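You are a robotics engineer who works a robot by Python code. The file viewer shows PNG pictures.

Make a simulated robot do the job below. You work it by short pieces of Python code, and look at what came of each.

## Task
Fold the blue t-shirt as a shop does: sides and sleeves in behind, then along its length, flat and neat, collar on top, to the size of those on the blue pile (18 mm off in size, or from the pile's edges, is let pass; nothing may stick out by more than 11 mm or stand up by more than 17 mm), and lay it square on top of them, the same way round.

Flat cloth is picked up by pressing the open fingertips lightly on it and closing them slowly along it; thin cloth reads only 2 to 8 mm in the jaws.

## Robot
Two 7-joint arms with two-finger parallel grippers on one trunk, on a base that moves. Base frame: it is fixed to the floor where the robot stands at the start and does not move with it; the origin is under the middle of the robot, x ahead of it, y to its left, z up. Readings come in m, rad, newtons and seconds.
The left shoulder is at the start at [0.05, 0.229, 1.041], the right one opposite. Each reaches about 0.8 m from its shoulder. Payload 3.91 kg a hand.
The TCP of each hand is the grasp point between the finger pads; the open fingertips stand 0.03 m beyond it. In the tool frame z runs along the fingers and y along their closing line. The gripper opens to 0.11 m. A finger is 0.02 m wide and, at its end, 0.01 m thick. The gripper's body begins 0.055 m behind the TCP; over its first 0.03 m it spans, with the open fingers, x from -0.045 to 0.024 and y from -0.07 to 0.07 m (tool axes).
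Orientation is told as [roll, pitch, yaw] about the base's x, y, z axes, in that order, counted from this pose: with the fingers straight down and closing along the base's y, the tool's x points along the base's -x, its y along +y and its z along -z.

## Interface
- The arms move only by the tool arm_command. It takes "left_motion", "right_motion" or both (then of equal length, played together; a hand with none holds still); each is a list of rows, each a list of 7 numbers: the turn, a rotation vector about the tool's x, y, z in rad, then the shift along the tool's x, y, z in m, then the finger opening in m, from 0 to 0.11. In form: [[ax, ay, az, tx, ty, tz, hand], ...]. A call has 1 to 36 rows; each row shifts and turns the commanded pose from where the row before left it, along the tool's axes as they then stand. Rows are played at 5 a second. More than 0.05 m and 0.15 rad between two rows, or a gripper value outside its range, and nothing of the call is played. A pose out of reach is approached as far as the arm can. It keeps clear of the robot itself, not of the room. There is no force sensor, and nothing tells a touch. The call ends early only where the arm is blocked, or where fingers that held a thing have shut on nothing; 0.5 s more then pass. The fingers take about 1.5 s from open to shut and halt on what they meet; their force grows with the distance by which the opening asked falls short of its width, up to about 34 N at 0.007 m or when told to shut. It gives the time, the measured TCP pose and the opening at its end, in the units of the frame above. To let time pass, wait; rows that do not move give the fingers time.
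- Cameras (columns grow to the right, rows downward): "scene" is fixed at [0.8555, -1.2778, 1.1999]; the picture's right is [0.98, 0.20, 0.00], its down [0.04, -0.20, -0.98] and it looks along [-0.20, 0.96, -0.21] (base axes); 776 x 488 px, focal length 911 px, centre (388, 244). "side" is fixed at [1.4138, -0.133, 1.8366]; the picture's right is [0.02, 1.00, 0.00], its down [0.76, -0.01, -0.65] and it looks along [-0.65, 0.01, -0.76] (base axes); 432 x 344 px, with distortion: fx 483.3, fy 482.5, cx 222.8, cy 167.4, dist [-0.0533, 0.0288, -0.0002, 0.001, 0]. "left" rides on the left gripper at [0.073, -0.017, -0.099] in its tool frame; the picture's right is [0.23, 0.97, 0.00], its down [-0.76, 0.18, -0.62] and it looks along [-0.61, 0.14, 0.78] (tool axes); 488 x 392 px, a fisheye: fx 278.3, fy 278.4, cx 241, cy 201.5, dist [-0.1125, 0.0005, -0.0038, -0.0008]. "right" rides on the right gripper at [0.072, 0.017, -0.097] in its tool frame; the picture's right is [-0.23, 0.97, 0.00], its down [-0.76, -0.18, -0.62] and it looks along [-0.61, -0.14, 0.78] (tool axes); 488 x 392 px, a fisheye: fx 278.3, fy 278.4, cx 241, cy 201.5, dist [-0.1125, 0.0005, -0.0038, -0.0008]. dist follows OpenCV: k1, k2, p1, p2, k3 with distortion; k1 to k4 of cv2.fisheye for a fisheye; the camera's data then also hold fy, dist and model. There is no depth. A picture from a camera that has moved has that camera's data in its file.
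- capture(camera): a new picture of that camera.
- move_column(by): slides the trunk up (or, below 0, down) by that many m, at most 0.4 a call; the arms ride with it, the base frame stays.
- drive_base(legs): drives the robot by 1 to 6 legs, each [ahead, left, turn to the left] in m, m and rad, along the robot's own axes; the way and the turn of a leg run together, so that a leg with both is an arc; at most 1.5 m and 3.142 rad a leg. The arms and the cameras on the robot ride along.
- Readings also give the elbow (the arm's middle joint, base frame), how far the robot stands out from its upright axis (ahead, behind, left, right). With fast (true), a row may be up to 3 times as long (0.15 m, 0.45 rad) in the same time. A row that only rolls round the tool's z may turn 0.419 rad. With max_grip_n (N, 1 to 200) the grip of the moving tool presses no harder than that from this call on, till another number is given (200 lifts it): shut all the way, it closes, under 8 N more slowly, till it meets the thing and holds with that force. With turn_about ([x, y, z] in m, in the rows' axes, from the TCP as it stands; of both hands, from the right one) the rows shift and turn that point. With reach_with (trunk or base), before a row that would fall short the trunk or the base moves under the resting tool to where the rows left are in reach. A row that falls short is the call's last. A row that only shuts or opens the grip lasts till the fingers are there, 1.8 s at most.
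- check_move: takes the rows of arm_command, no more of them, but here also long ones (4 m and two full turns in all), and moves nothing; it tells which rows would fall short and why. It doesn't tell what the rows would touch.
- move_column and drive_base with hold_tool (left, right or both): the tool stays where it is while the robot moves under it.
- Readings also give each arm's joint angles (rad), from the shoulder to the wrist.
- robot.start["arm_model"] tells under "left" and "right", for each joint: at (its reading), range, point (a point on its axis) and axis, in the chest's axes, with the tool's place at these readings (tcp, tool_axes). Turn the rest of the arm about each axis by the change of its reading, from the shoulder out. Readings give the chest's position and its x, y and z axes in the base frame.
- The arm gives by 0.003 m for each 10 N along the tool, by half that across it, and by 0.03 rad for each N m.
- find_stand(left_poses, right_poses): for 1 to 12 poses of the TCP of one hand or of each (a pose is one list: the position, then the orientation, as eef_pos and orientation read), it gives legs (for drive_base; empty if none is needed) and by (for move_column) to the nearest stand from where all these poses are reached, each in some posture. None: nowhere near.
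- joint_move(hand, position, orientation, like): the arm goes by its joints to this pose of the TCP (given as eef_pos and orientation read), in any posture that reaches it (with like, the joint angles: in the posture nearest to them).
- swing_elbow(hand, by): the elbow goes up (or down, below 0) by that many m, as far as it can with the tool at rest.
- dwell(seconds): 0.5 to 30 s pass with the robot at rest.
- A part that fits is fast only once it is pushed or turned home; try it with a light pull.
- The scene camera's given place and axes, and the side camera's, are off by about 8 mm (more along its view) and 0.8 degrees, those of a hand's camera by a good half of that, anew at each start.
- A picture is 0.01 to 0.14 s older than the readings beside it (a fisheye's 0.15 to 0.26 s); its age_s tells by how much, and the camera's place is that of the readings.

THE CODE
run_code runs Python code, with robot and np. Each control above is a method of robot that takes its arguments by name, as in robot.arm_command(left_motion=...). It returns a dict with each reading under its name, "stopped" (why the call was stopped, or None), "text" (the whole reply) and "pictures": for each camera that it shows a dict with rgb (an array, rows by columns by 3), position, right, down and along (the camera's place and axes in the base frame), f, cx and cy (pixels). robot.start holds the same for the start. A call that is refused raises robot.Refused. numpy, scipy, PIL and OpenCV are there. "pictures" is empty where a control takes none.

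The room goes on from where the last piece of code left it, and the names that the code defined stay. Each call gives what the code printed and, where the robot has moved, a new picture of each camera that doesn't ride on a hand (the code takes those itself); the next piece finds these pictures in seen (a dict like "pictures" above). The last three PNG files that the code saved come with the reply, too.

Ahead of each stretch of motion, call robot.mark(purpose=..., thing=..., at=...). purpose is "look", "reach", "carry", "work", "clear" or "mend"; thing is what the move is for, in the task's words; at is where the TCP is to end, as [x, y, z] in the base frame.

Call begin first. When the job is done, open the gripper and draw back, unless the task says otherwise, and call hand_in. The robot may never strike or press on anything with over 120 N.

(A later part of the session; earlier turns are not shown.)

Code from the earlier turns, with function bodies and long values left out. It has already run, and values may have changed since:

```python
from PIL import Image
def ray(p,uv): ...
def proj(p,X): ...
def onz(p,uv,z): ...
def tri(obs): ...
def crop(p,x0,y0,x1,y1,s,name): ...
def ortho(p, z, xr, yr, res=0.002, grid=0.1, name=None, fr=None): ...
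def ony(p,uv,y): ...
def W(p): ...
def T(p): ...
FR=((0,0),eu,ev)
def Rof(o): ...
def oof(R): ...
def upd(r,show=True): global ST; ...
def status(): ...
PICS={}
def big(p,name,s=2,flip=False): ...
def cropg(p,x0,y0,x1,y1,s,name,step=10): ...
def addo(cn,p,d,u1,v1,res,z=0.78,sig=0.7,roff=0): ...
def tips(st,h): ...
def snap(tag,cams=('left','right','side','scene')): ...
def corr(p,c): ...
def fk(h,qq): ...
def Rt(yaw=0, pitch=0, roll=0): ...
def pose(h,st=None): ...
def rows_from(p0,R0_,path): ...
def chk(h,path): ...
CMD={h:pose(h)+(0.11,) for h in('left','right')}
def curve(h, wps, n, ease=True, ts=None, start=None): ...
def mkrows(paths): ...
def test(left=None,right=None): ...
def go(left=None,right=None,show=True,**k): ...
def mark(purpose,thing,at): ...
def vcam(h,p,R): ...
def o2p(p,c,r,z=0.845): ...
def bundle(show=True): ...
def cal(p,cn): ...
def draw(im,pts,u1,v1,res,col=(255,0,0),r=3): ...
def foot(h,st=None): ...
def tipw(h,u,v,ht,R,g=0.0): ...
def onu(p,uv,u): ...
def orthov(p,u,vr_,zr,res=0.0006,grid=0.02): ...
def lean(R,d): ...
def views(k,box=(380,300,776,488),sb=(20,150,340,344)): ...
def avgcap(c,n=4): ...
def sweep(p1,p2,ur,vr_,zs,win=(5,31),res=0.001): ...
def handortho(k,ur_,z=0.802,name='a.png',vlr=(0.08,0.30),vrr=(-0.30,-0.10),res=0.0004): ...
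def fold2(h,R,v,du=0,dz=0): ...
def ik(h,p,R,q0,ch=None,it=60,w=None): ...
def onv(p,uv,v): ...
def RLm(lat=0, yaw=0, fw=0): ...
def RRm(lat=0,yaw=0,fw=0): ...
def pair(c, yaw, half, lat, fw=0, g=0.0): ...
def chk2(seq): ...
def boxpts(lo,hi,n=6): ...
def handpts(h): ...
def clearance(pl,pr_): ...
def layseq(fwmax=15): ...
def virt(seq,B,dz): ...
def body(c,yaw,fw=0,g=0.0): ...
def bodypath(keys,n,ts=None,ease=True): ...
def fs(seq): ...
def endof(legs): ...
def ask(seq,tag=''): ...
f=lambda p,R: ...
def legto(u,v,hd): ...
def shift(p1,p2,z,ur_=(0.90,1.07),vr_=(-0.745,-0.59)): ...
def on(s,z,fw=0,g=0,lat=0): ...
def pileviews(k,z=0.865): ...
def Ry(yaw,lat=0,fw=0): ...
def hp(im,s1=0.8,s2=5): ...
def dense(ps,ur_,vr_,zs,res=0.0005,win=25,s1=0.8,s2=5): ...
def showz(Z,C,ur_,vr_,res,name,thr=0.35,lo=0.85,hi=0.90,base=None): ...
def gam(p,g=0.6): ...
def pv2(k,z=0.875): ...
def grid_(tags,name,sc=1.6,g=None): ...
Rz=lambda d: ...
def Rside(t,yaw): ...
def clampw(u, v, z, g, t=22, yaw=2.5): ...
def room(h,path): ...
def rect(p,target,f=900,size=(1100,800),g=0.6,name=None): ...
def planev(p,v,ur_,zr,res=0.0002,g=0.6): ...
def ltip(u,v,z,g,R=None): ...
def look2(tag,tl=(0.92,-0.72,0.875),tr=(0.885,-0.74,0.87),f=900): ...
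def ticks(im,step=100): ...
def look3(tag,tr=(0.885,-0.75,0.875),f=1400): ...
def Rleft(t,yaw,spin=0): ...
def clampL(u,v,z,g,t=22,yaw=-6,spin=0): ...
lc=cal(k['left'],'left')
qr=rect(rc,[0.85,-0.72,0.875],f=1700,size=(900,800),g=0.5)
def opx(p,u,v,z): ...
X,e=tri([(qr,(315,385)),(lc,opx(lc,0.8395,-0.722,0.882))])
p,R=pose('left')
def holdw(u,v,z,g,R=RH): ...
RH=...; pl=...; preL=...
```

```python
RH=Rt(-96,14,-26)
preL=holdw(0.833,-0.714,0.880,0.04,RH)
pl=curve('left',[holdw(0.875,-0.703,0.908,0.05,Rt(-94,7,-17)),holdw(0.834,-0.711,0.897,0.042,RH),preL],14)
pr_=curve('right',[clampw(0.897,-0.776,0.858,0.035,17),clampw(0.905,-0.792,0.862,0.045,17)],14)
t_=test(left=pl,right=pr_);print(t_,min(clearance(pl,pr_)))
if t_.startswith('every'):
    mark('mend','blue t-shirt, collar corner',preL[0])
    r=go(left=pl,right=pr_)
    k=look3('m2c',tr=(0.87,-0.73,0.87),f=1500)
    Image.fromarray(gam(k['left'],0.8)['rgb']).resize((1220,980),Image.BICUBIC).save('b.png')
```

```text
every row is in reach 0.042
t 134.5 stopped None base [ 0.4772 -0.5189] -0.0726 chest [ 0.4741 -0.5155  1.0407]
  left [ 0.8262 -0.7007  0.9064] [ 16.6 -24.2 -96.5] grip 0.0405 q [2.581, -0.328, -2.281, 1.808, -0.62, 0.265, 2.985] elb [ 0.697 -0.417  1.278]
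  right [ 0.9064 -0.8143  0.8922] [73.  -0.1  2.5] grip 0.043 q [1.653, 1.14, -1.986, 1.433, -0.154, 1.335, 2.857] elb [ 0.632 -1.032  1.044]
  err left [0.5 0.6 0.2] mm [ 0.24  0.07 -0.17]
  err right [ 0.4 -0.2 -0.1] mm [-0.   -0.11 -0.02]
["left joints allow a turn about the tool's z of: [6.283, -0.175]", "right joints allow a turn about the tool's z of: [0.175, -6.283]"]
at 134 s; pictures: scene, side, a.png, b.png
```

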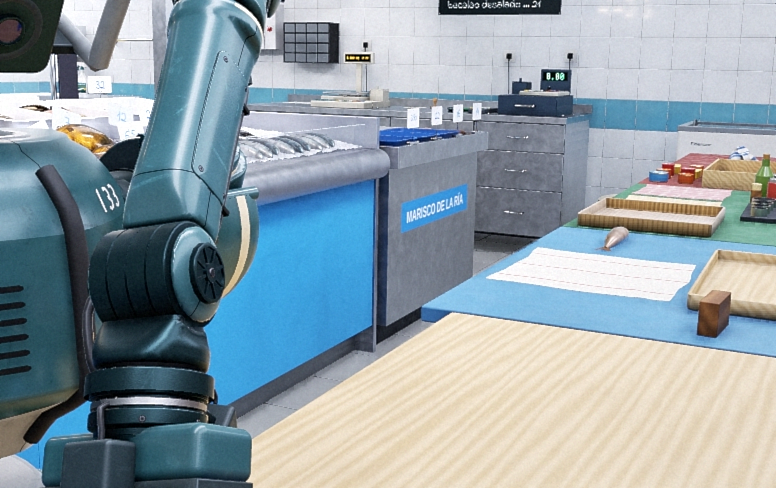

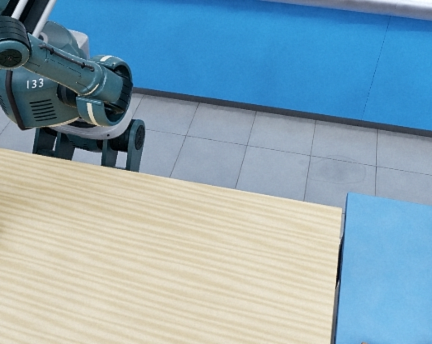

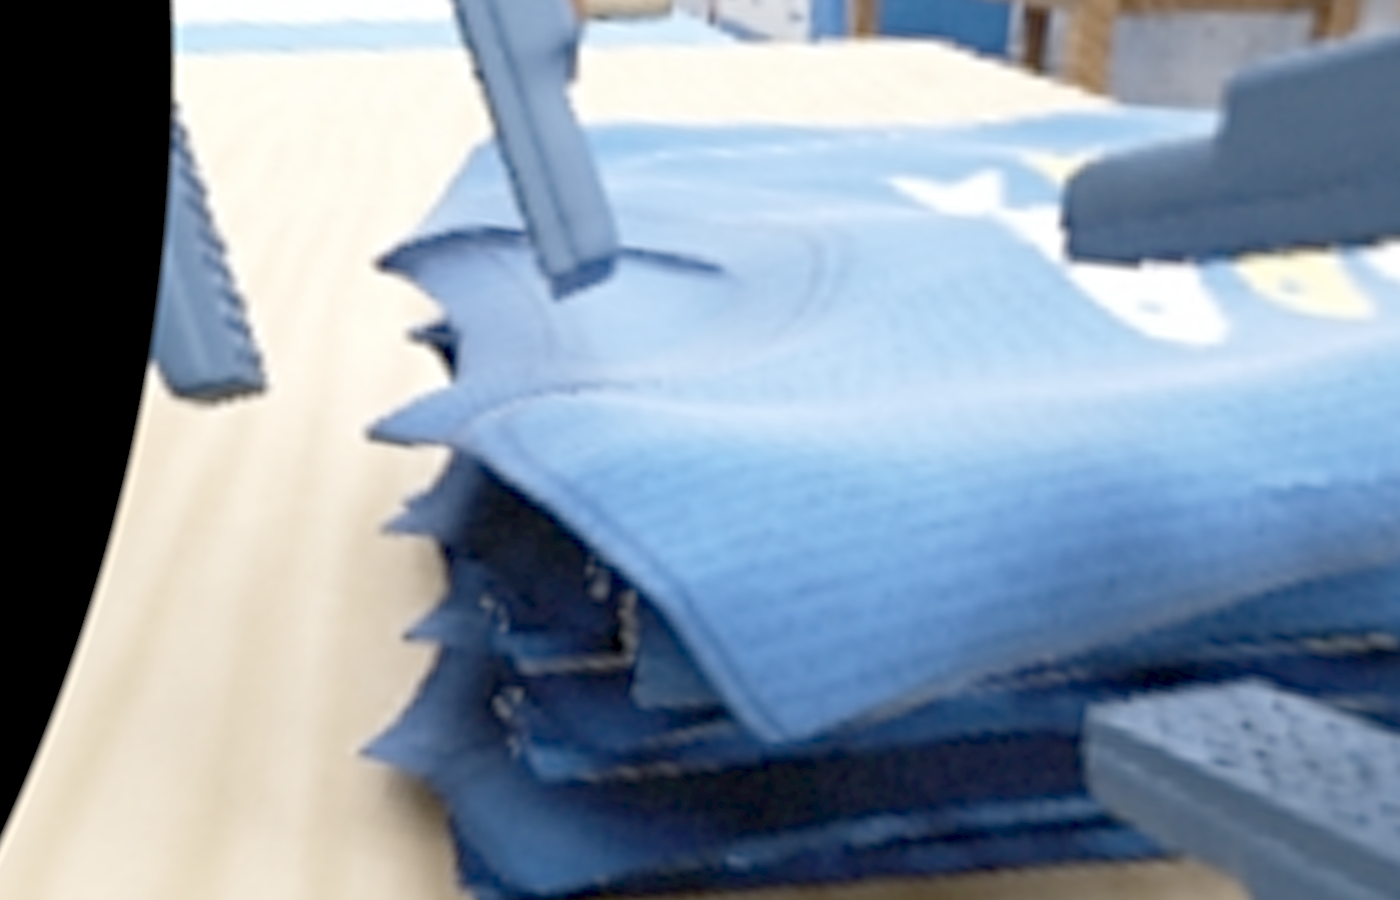

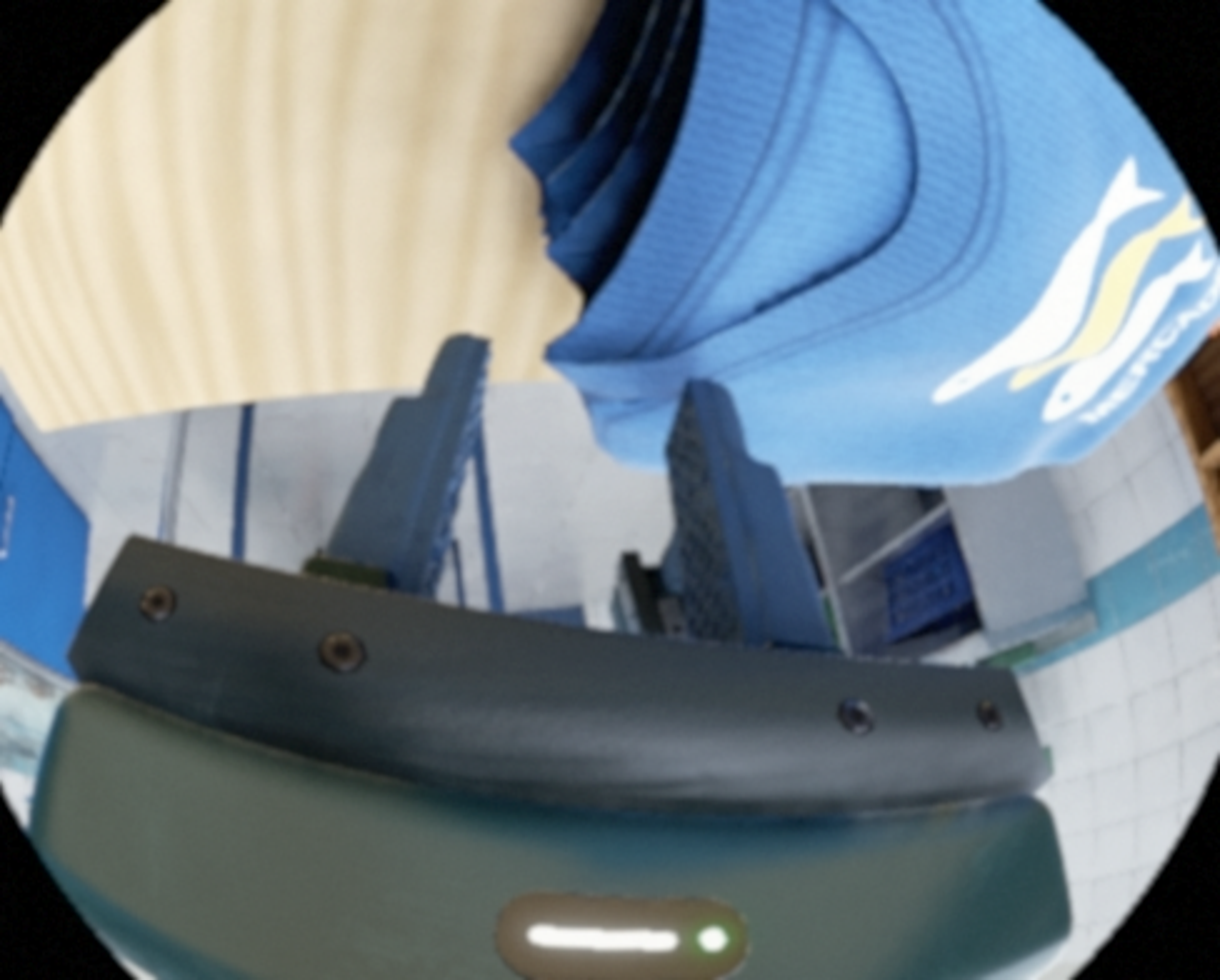

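```python
k=PICS['m2c'];rc=cal(k['right'],'right');lc=cal(k['left'],'left')
qr=rect(rc,(0.87,-0.73,0.87),f=1500,size=(1400,900),g=0.55)
X,e=tri([(qr,(368,433)),(lc,np.array([545,355])/2.5-0.3)]);print('neck',T(X).round(4),e)
p,R=pose('left')
for sy in (-0.02,0.02):
    for sx in (-0.01,0.01):
        c_=p+R@[sx,sy,0.03];print(c_.round(4),proj(qr,W(c_)).round(),(proj(lc,W(c_))*2.5).round())
print('shoulder',[T(onz(qr,(775,742),z)[0]).round(3) for z in (0.845,0.85,0.855)])
print('hem',[T(onz(qr,(632,703),z)[0]).round(3) for z in (0.845,0.85,0.855)])
print('pile hem3',T(onz(qr,(515,662),0.8492)[0]).round(4))
```

```text
neck [ 0.8262 -0.7137  0.8695] [array([-5.8,  1.6]), array([1.5, 0.1])]
[ 0.8131 -0.7226  0.8791] [251. 397.] [489. 415.]
[ 0.8151 -0.7044  0.8709] [281. 409.] [502. 334.]
[ 0.8517 -0.7223  0.8895] [550. 300.] [665. 448.]
[ 0.8538 -0.7041  0.8813] [552. 320.] [691. 372.]
shoulder [array([ 0.872, -0.763,  0.845]), array([ 0.87, -0.77,  0.85]), array([ 0.868, -0.778,  0.855])]
hem [array([ 0.857, -0.75 ,  0.845]), array([ 0.856, -0.758,  0.85 ]), array([ 0.854, -0.767,  0.855])]
pile hem3 [ 0.8432 -0.7445  0.8492]
at 134 s; pictures: none, as the robot has not moved
```

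```python
pl=curve('left',[holdw(0.834,-0.715,0.862,0.04,RH)],4)
pl+=curve('left',[holdw(0.837,-0.715,0.863,0.0,RH)],9,ease=False,start=pl[-1])
pl+=[pl[-1]]*2
t_=test(left=pl);print(t_)
if t_.startswith('every'):
    r=go(left=pl)
    k=look3('m2d',tr=(0.87,-0.73,0.87),f=1500)
    Image.fromarray(gam(k['left'],0.8)['rgb']).resize((1220,980),Image.BICUBIC).save('b.png')
```

```text
every row is in reach
t 139.3 stopped None base [ 0.4772 -0.5189] -0.0726 chest [ 0.474  -0.5154  1.0416]
  left [ 0.83   -0.7015  0.8917] [ 16.6 -24.3 -96.5] grip 0.0 q [2.573, -0.375, -2.323, 1.801, -0.524, 0.211, 2.902] elb [ 0.695 -0.43   1.273]
  right [ 0.9062 -0.8141  0.892 ] [73.  -0.1  2.5] grip 0.043 q [1.649, 1.14, -1.988, 1.433, -0.152, 1.333, 2.855] elb [ 0.632 -1.032  1.045]
  err left [0.3 0.7 2.5] mm [ 0.13  0.09 -0.17]
["left joints allow a turn about the tool's z of: [6.283, 0.0]"]
at 139 s; pictures: scene, side, a.png, b.png
```

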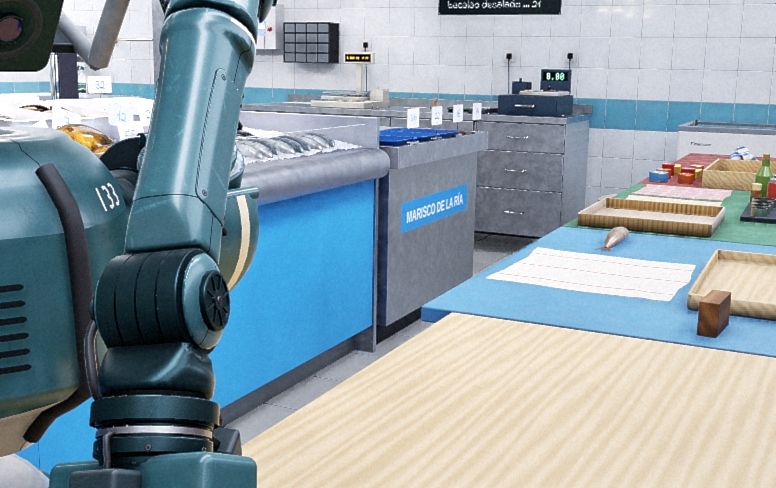

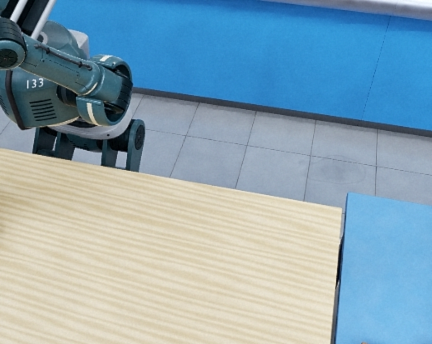

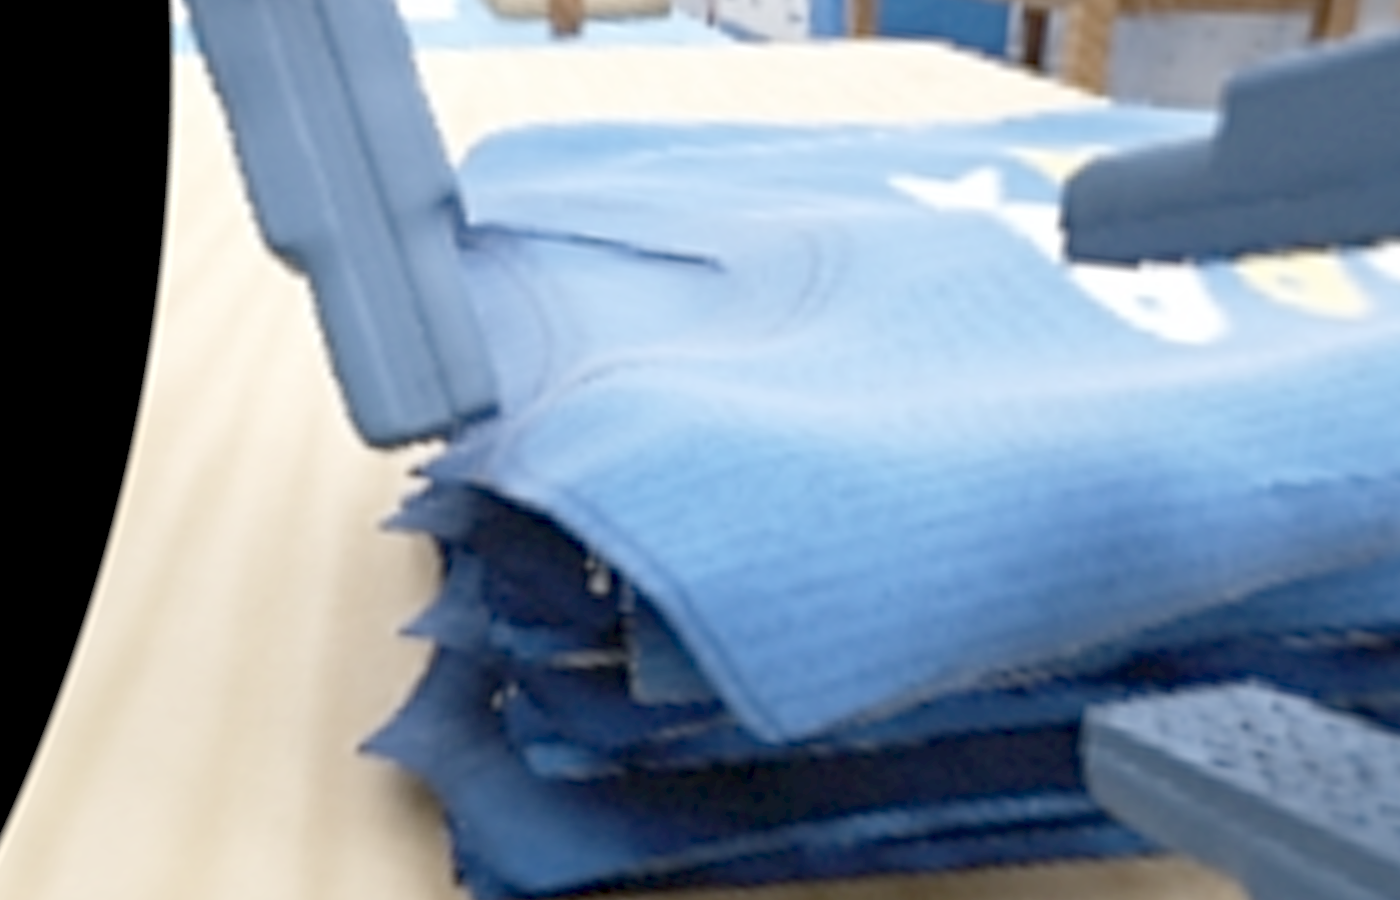

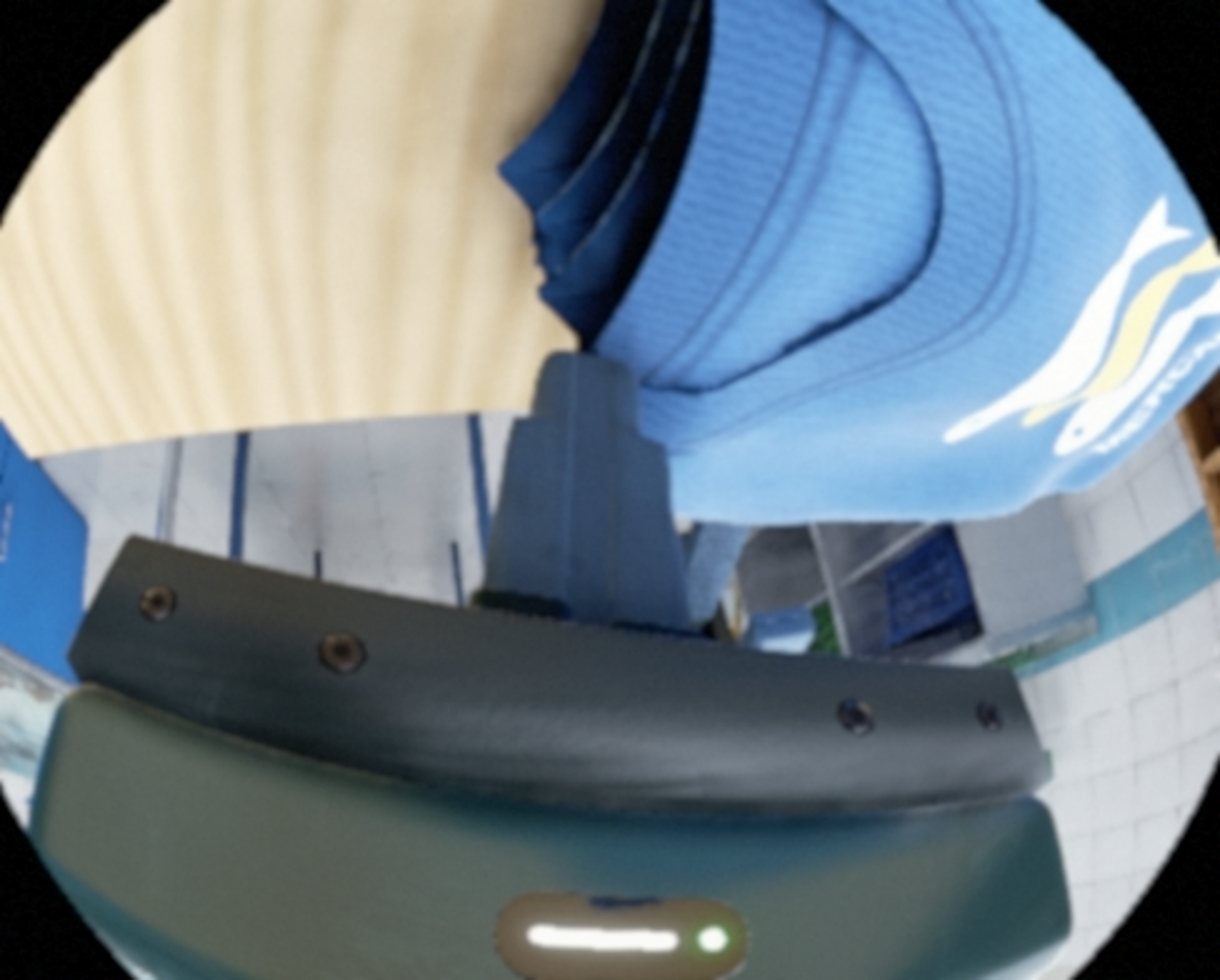

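```python
ims=[]
for t in ('rel1','rel2','pre3'):
    ims.append(ortho(cal(PICS[t]['side'],'side'),0.81,(0.62,1.08),(-0.32,0.32),res=0.001,fr=FR,grid=0.05))
Image.fromarray(np.vstack([np.hstack(ims[:2]),np.hstack([ims[2],ims[2]*0])])).save('a.png')
im=np.vstack([np.hstack([PICS[t]['scene']['rgb'][150:] for t in ts_]) for ts_ in (('lift1','lay1'),('rel1','lift2'),('lay2','rel2'),('pinch3b','lift3a'))])
Image.fromarray(im).save('b.png')
grid_(['rel2','hang'],'c.png')
```

```text
at 139 s; pictures: a.png, b.png, c.png
```

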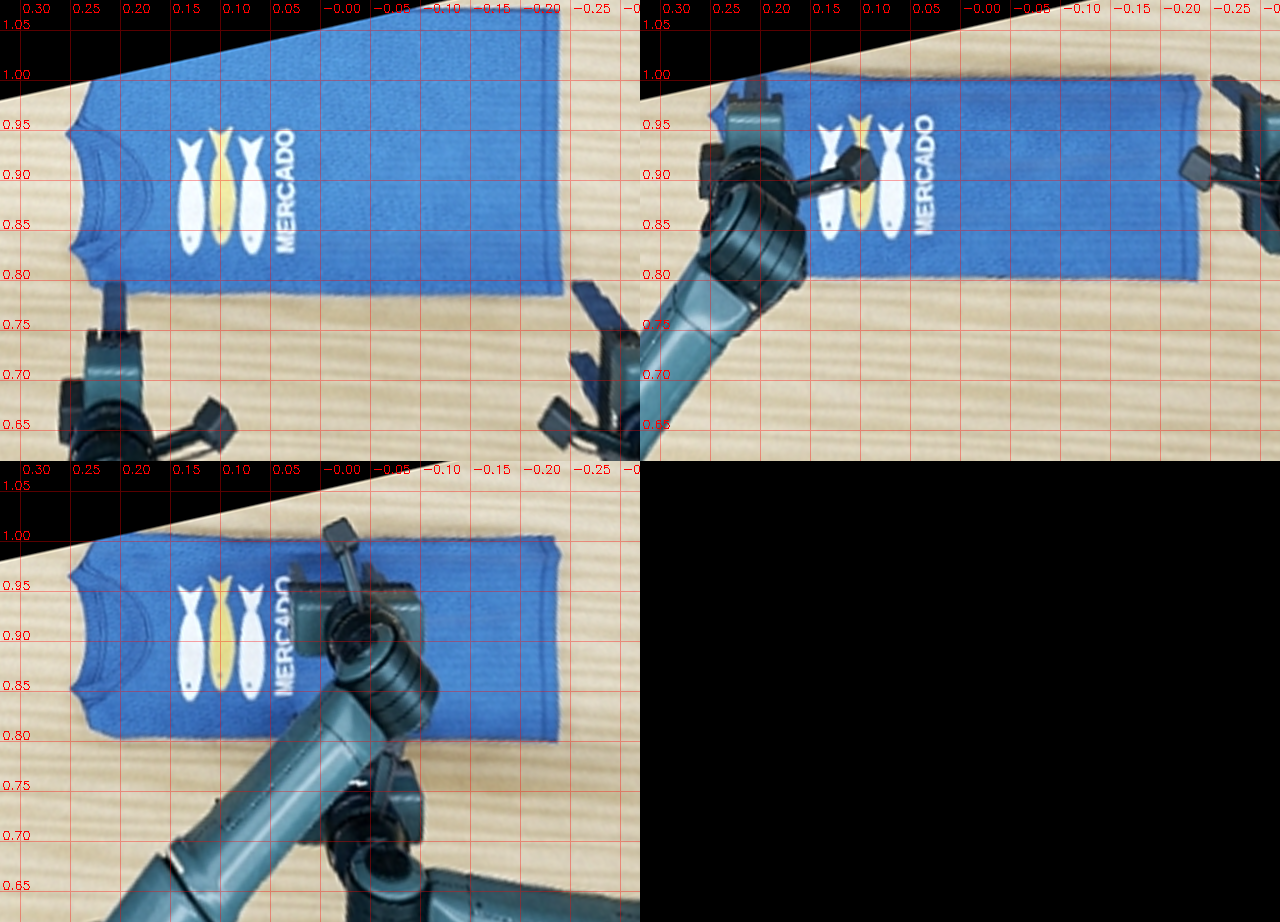

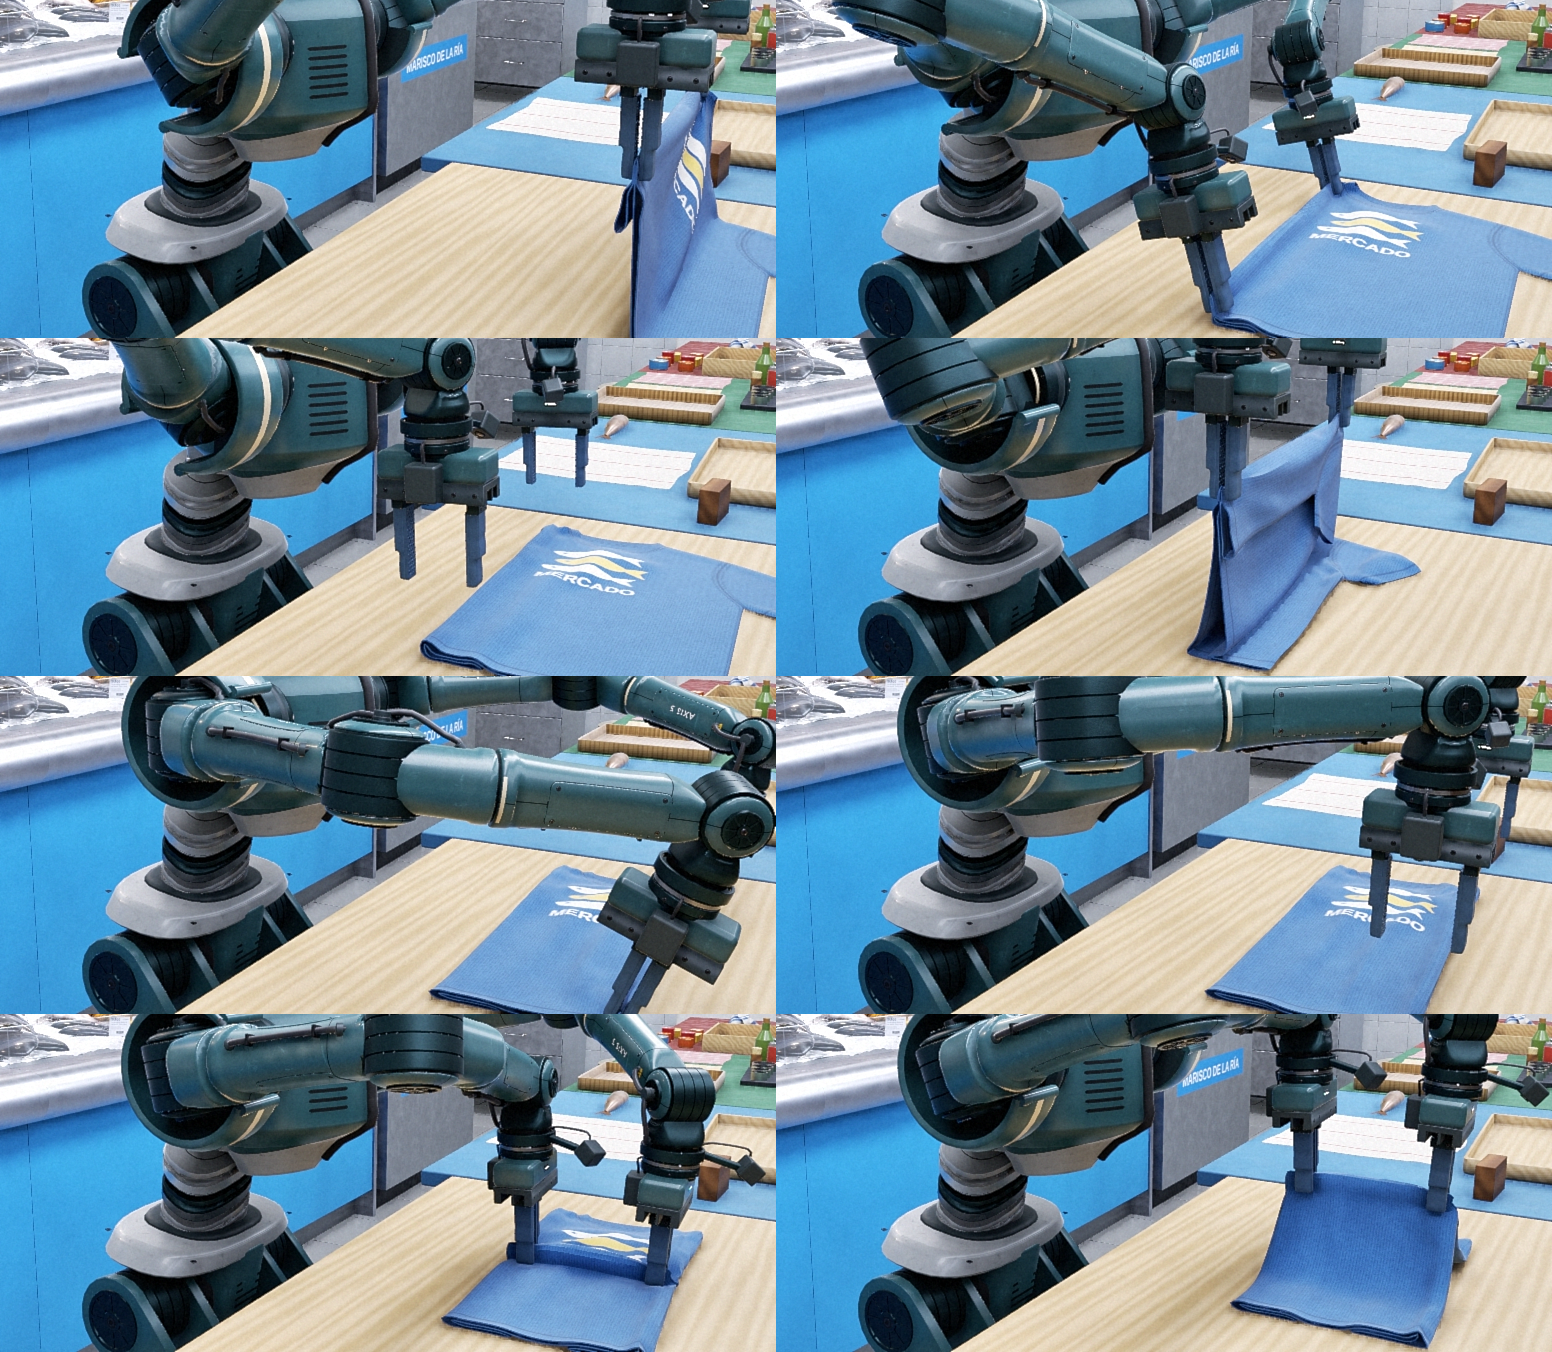

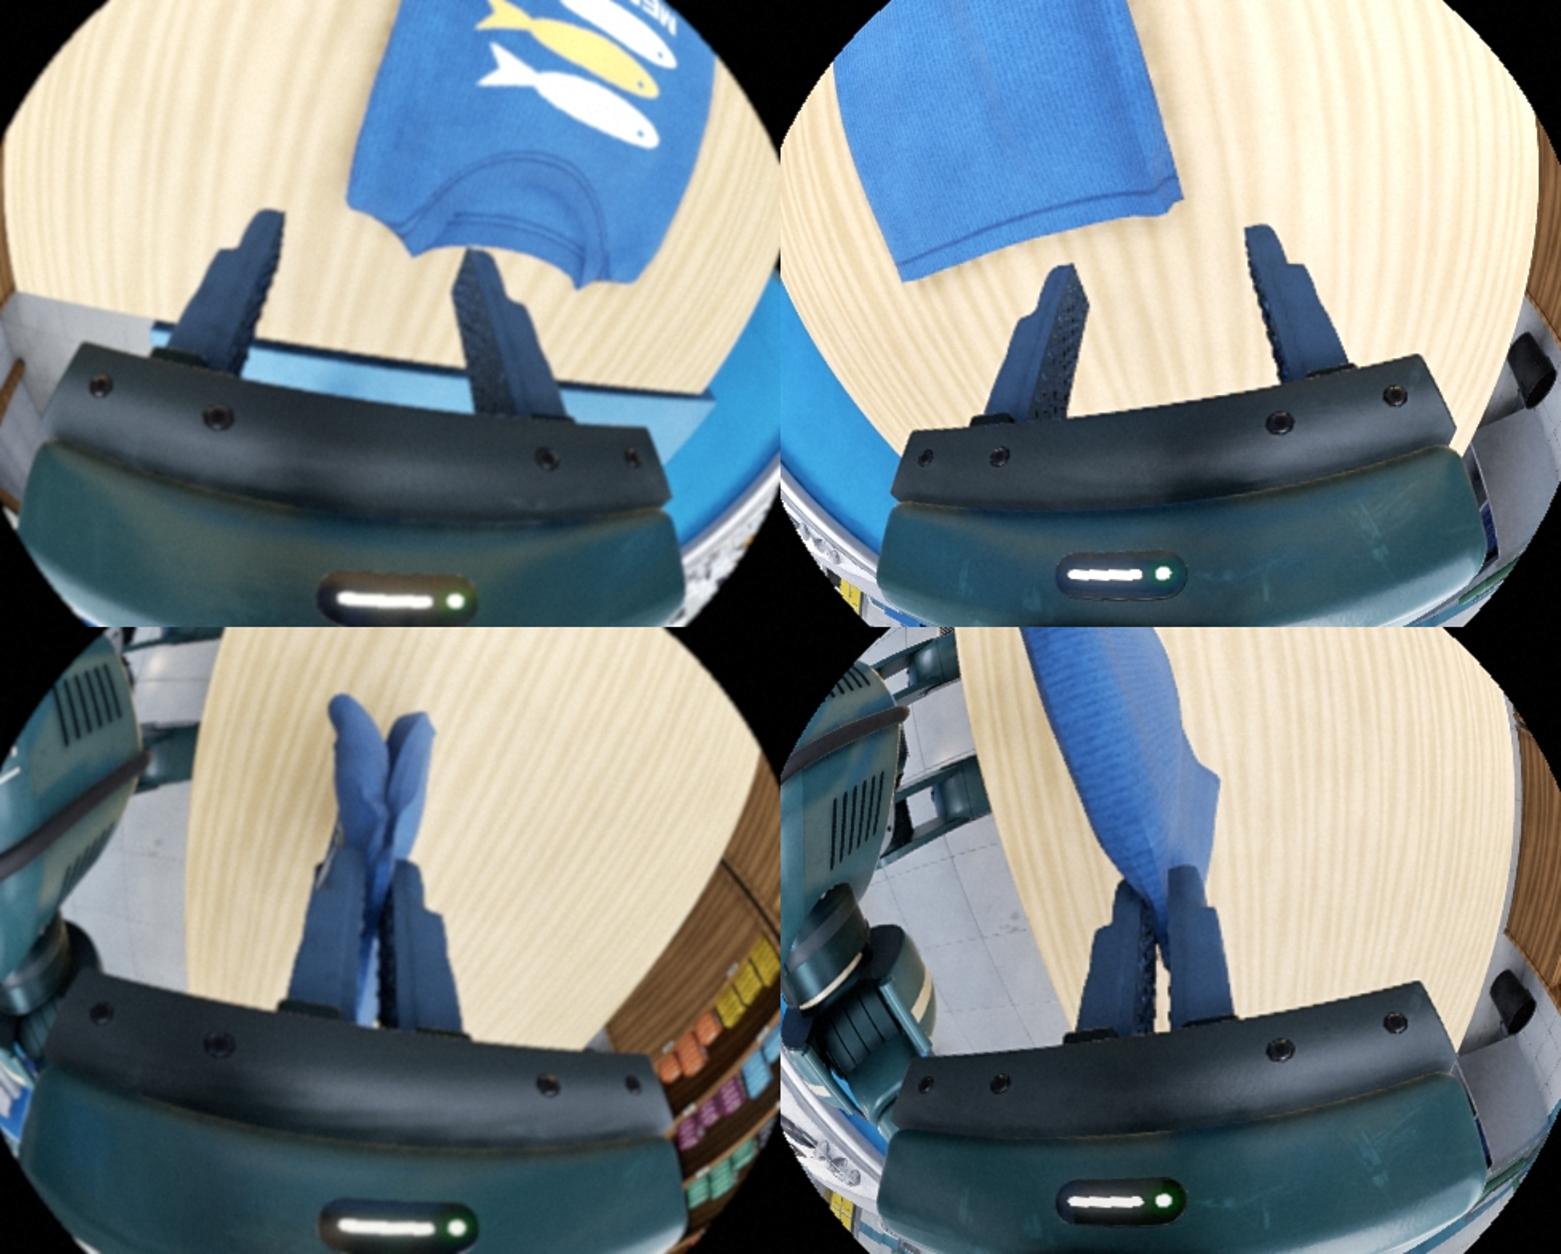

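```python
pl=curve('left',[holdw(0.84,-0.713,0.895,0.01,RH),holdw(0.875,-0.705,0.91,0.04,Rt(-94,7,-15)),ltip(0.915,-0.702,0.902,0.06)],14)
pr_=curve('right',[clampw(0.892,-0.789,0.843,0.05,11),clampw(0.882,-0.771,0.839,0.05,8)],14)
t_=test(left=pl,right=pr_);print(t_,min(clearance(pl,pr_)),room('right',pr_)[-1])
if t_.startswith('every'):
    mark('mend','blue t-shirt, right side fold',pr_[-1][0])
    r=go(left=pl,right=pr_)
    k=look3('m2e',tr=(0.87,-0.75,0.86),f=1700)
    qc=rect(cal(PICS['m2d']['right'],'right'),(0.87,-0.75,0.86),f=1700,size=(900,700),g=0.5);qe=rect(cal(k['right'],'right'),(0.87,-0.75,0.86),f=1700,size=(900,700),g=0.5)
    Image.fromarray(np.hstack([ticks(qc['rgb']),ticks(qe['rgb'])])).save('b.png')
```

```text
every row is in reach 0.051 (np.float64(0.806), np.float64(0.819))
t 143.1 stopped None base [ 0.4772 -0.5189] -0.0726 chest [ 0.4741 -0.5155  1.0416]
  left [ 0.9157 -0.702   0.9352] [ -0.1  -0.1 -93.2] grip 0.0591 q [2.021, -0.333, -1.986, 0.939, -0.885, 1.414, 2.714] elb [ 0.793 -0.429  1.159]
  right [ 0.8841 -0.7972  0.8678] [82.2  0.1  2.4] grip 0.049 q [1.508, 1.159, -1.967, 1.489, -0.017, 1.319, 2.707] elb [ 0.626 -1.034  1.025]
  err left [0.7 0.  3.2] mm [-0.11  0.12  0.1 ]
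  err right [ 1.   0.  -0.1] mm [ 0.21  0.12 -0.07]
["left joints allow a turn about the tool's z of: [5.76, -0.349]", "right joints allow a turn about the tool's z of: [0.349, -6.283]"]
at 143 s; pictures: scene, side, a.png, b.png
```

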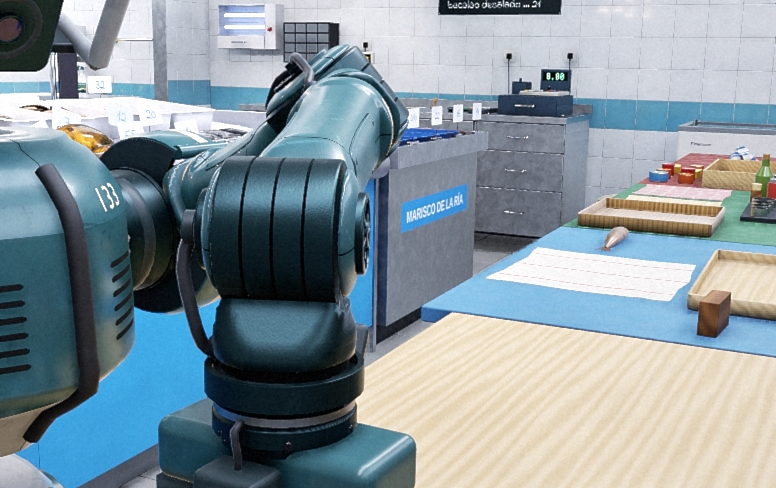

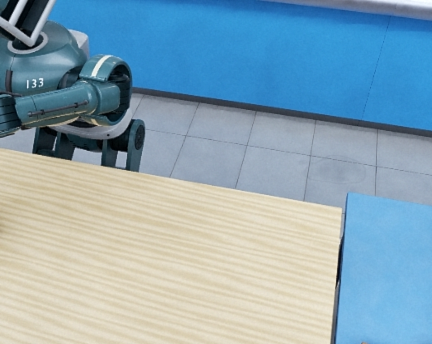

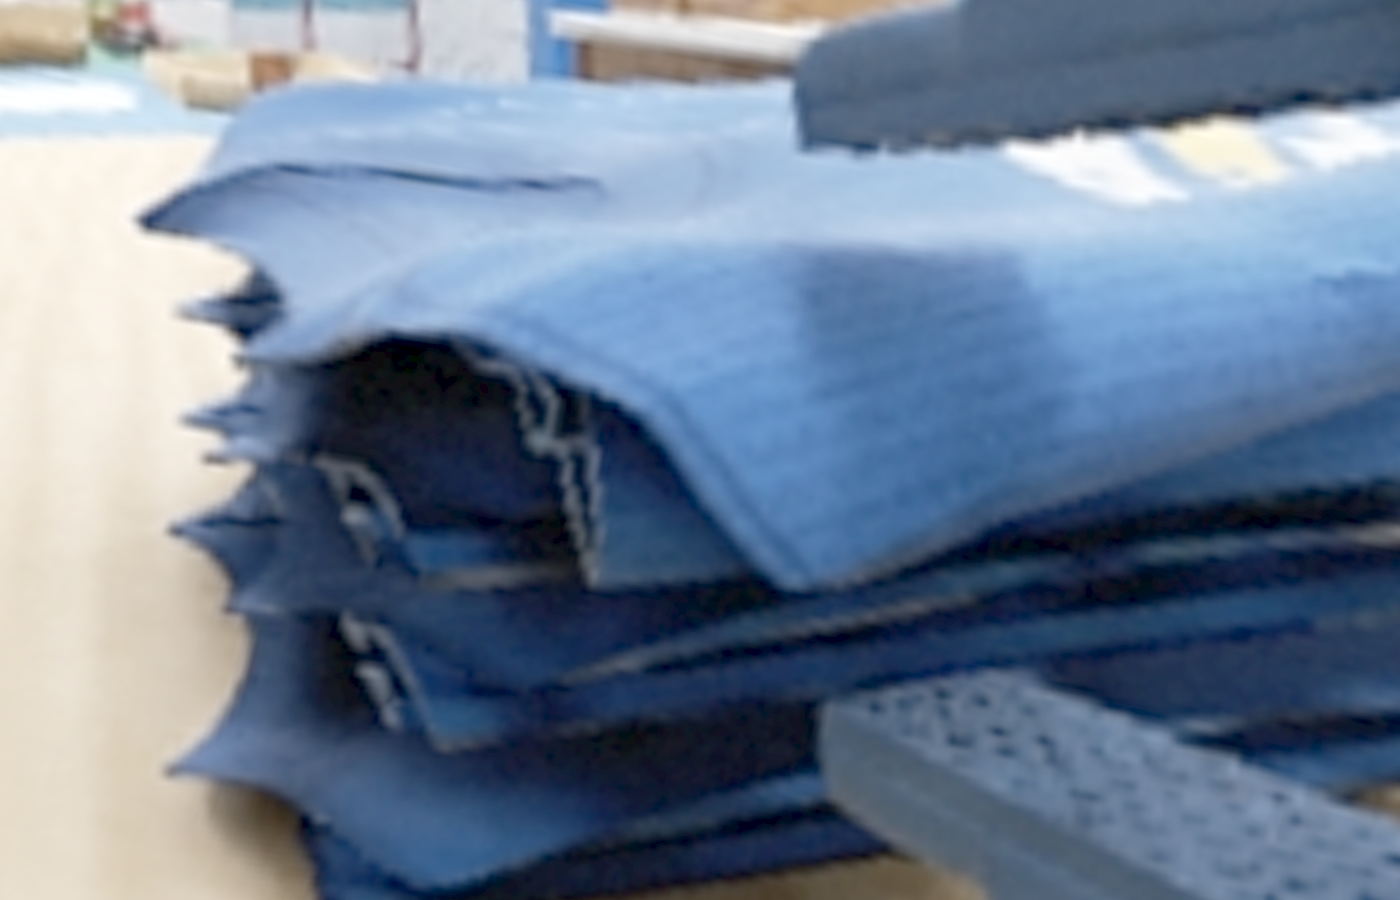

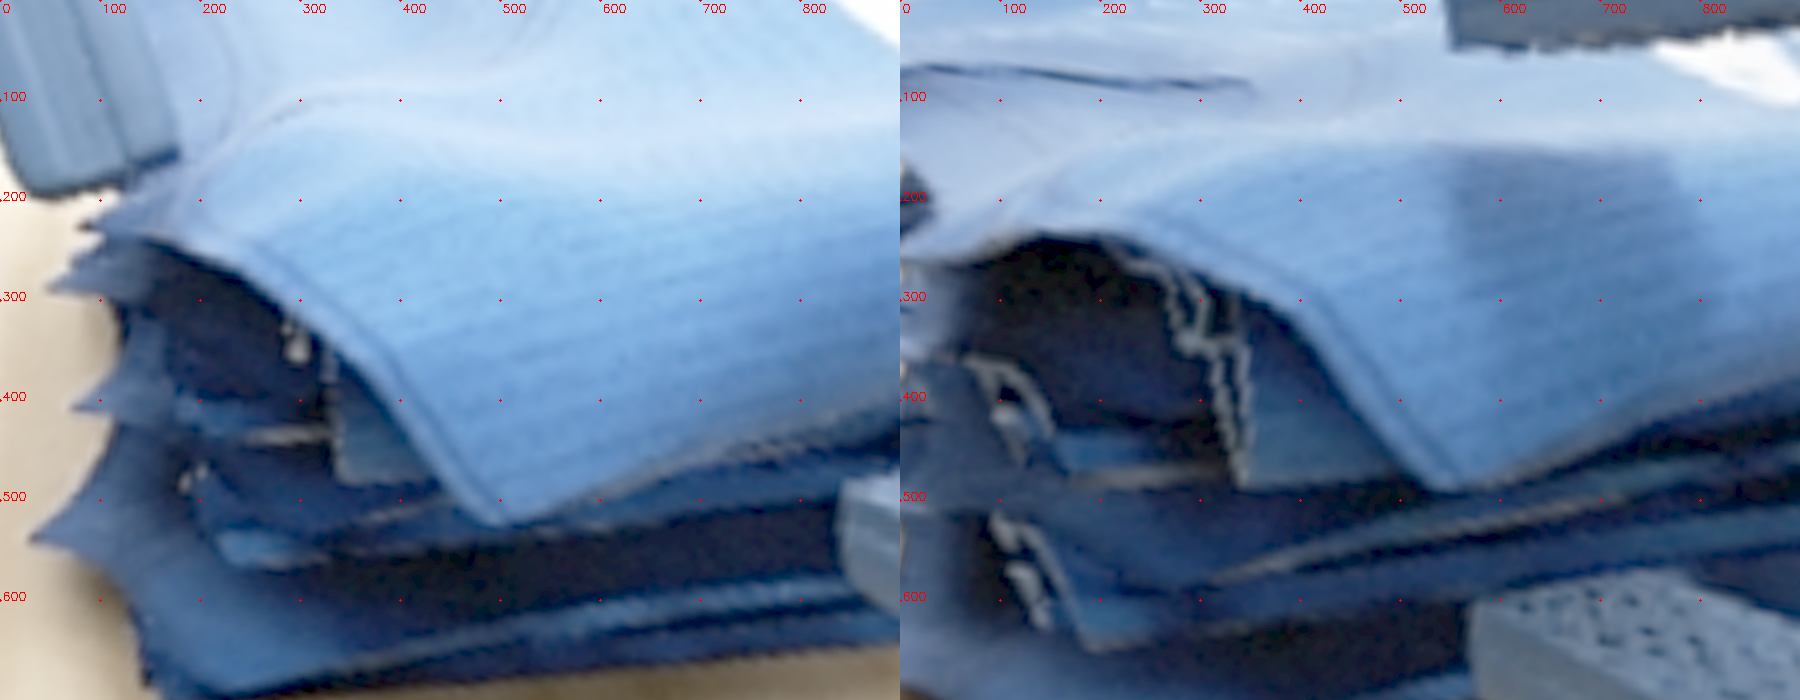

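```python
CMD['left']=pose('left')+(0.06,)
for n,a,b in [('top corner',(500,524),(550,489)),('hem corner',(340,482),(340,487)),('pile hem3',(205,440),(165,472)),('pile hem2',(228,562),(190,645))]:
    X,e=tri([(qc,a),(qe,b)]);print(n,T(X).round(4),e)
p,R=pose('right')
for sx in(-0.01,0.01): c_=p+R@[sx,-0.025*np.sign(R[2,1]),0.03];print(c_.round(4),proj(qe,W(c_)).round())
# top fold line in both views (silhouette), matched on planes of u
for u in (0.88,0.89,0.90):
    out=[]
    for q_,pts in ((qc,[(500,524),(600,497),(700,462),(800,425),(900,392)]),(qe,[(550,489),(650,468),(750,425),(850,385),(900,365)])):
        out.append(pts)
    print(u)
Image.fromarray(ortho(cal(k['left'],'left'),0.87,(0.80,1.10),(-0.80,-0.60),res=0.0003,fr=FR,grid=0.02)).save('a.png')
```

```text
top corner [ 0.8685 -0.7766  0.8545] [array([-0.8, -0.7]), array([1. , 0.7])]
hem corner [ 0.856  -0.758   0.8501] [array([-1.8, -1.2]), array([2.1, 1.3])]
pile hem3 [ 0.8432 -0.7418  0.848 ] [array([-2.7, -1.7]), array([3.1, 1.8])]
pile hem2 [ 0.8459 -0.7353  0.8265] [array([2. , 1.4]), array([-2.3, -1.5])]
[ 0.893  -0.7704  0.8389] [752. 590.]
[ 0.873  -0.7713  0.839 ] [567. 626.]
0.88
0.89
0.9
at 143 s; pictures: a.png
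```

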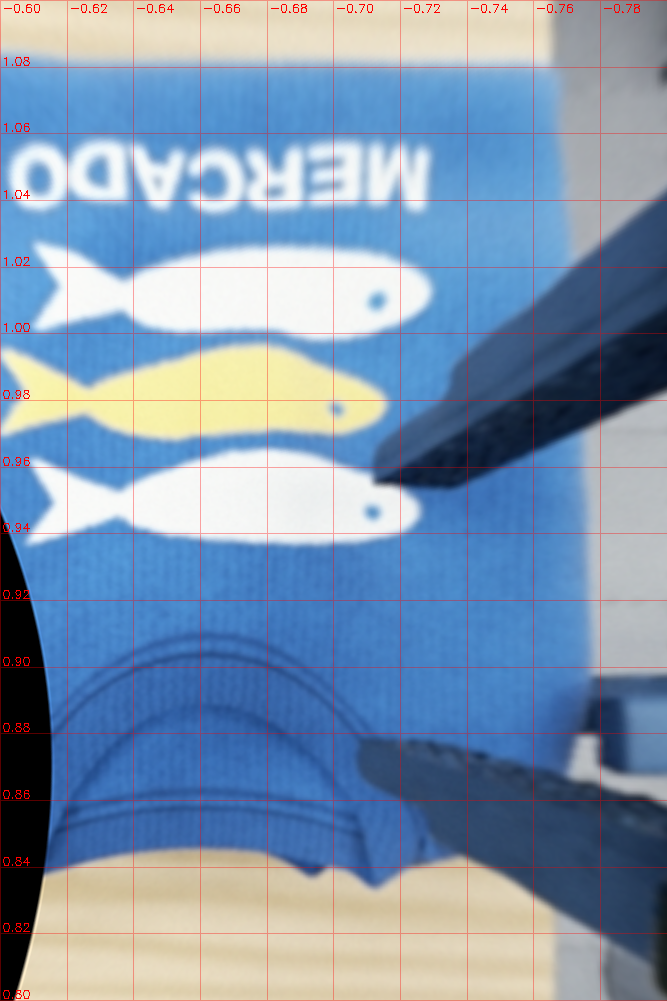

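```python
pr_=curve('right',[clampw(0.881,-0.7665,0.844,0.05,8),clampw(0.881,-0.7665,0.858,0.04,8),clampw(0.881,-0.768,0.874,0.025,8)],9)
t_=test(right=pr_);print(t_)
if t_.startswith('every'):
    r=go(right=pr_)
    k=look3('m2f',tr=(0.875,-0.75,0.872),f=1600)
```

```text
every row is in reach
t 145.4 stopped None base [ 0.4772 -0.5189] -0.0726 chest [ 0.474  -0.5154  1.0416]
  left [ 0.9156 -0.7018  0.9353] [  0.   -0.2 -93.2] grip 0.0591 q [2.023, -0.332, -1.986, 0.942, -0.887, 1.412, 2.716] elb [ 0.793 -0.429  1.16 ]
  right [ 0.8827 -0.7963  0.8903] [82.1  0.1  2.4] grip 0.0239 q [1.555, 1.189, -1.951, 1.529, -0.033, 1.314, 2.768] elb [ 0.618 -1.038  1.032]
  err right [ 0.5 -0.3 -0.3] mm [ 0.1   0.12 -0.13]
["right joints allow a turn about the tool's z of: [0.349, -6.109]"]
at 145 s; pictures: scene, side, a.png
```

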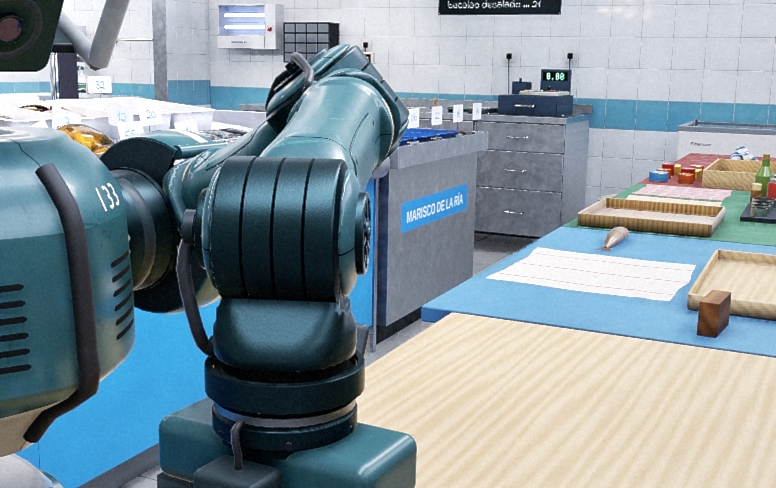

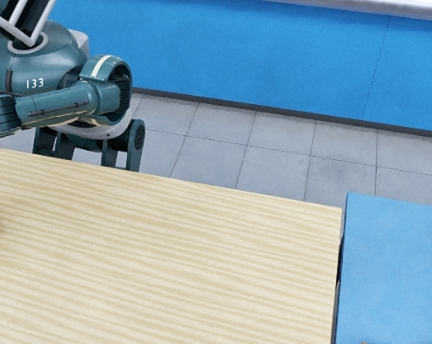

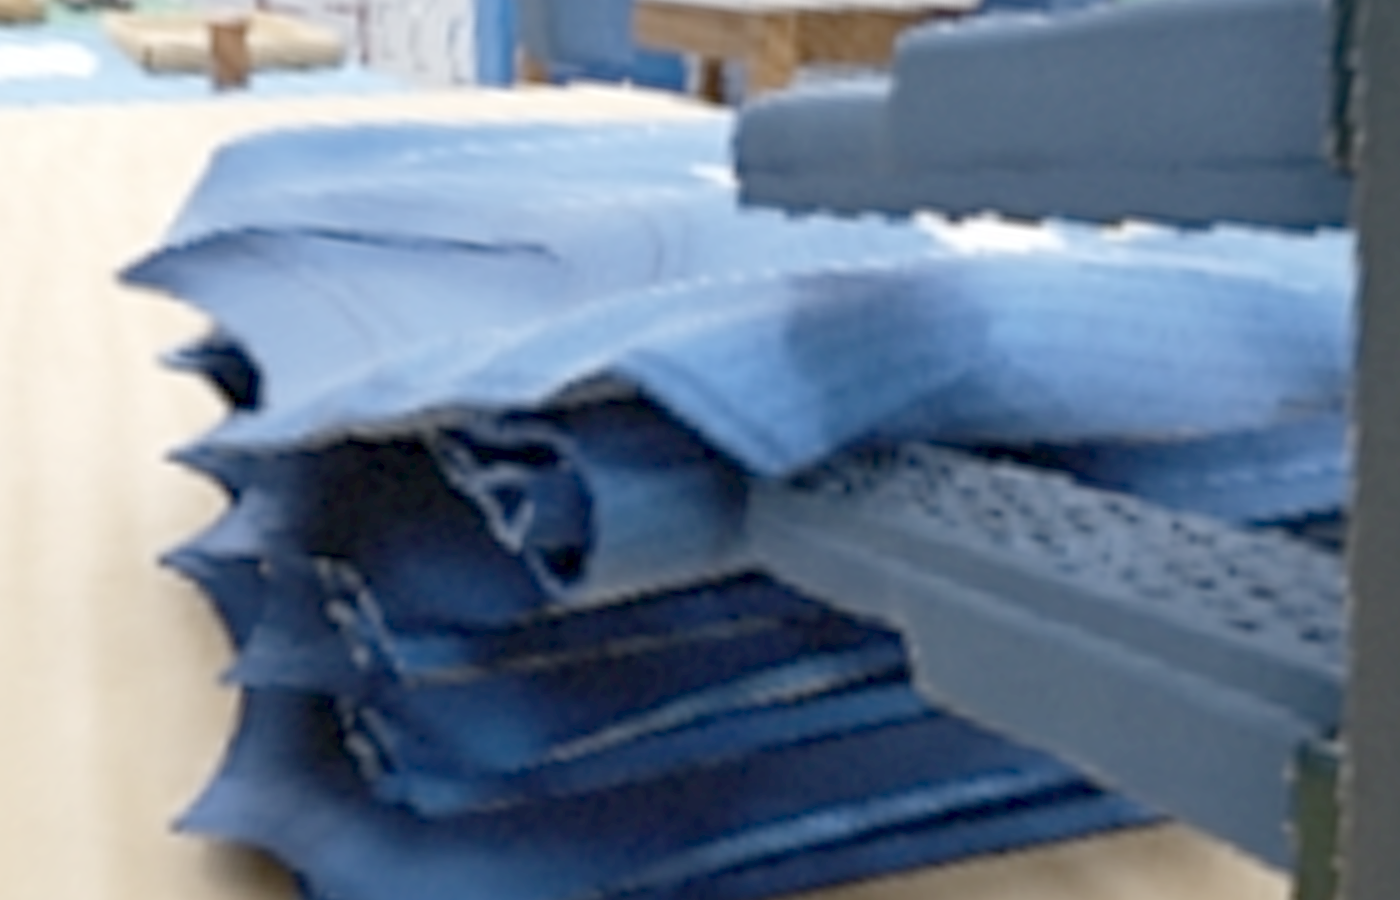

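```python
pr_=curve('right',[clampw(0.881,-0.7655,0.879,0.0,8)],7,ease=False)
pr_+=[pr_[-1]]*2
r=go(right=pr_)
k=look3('m2g',tr=(0.875,-0.75,0.875),f=1600)
Image.fromarray(gam(k['left'],0.8)['rgb']).resize((1220,980),Image.BICUBIC).save('b.png')
```

```text
t 147.3 stopped None base [ 0.4772 -0.5189] -0.0726 chest [ 0.474  -0.5154  1.0416]
  left [ 0.9156 -0.7018  0.9353] [  0.   -0.2 -93.2] grip 0.0591 q [2.023, -0.332, -1.986, 0.942, -0.887, 1.412, 2.716] elb [ 0.793 -0.429  1.16 ]
  right [ 0.8826 -0.7945  0.8828] [82.1 -0.   2.5] grip 0.0039 q [1.536, 1.178, -1.953, 1.522, -0.031, 1.309, 2.749] elb [ 0.62  -1.036  1.029]
  err right [ 0.3  0.6 -0.4] mm [ 0.1   0.   -0.02]
["right joints allow a turn about the tool's z of: [0.349, -6.109]"]
at 147 s; pictures: scene, side, a.png, b.png
```

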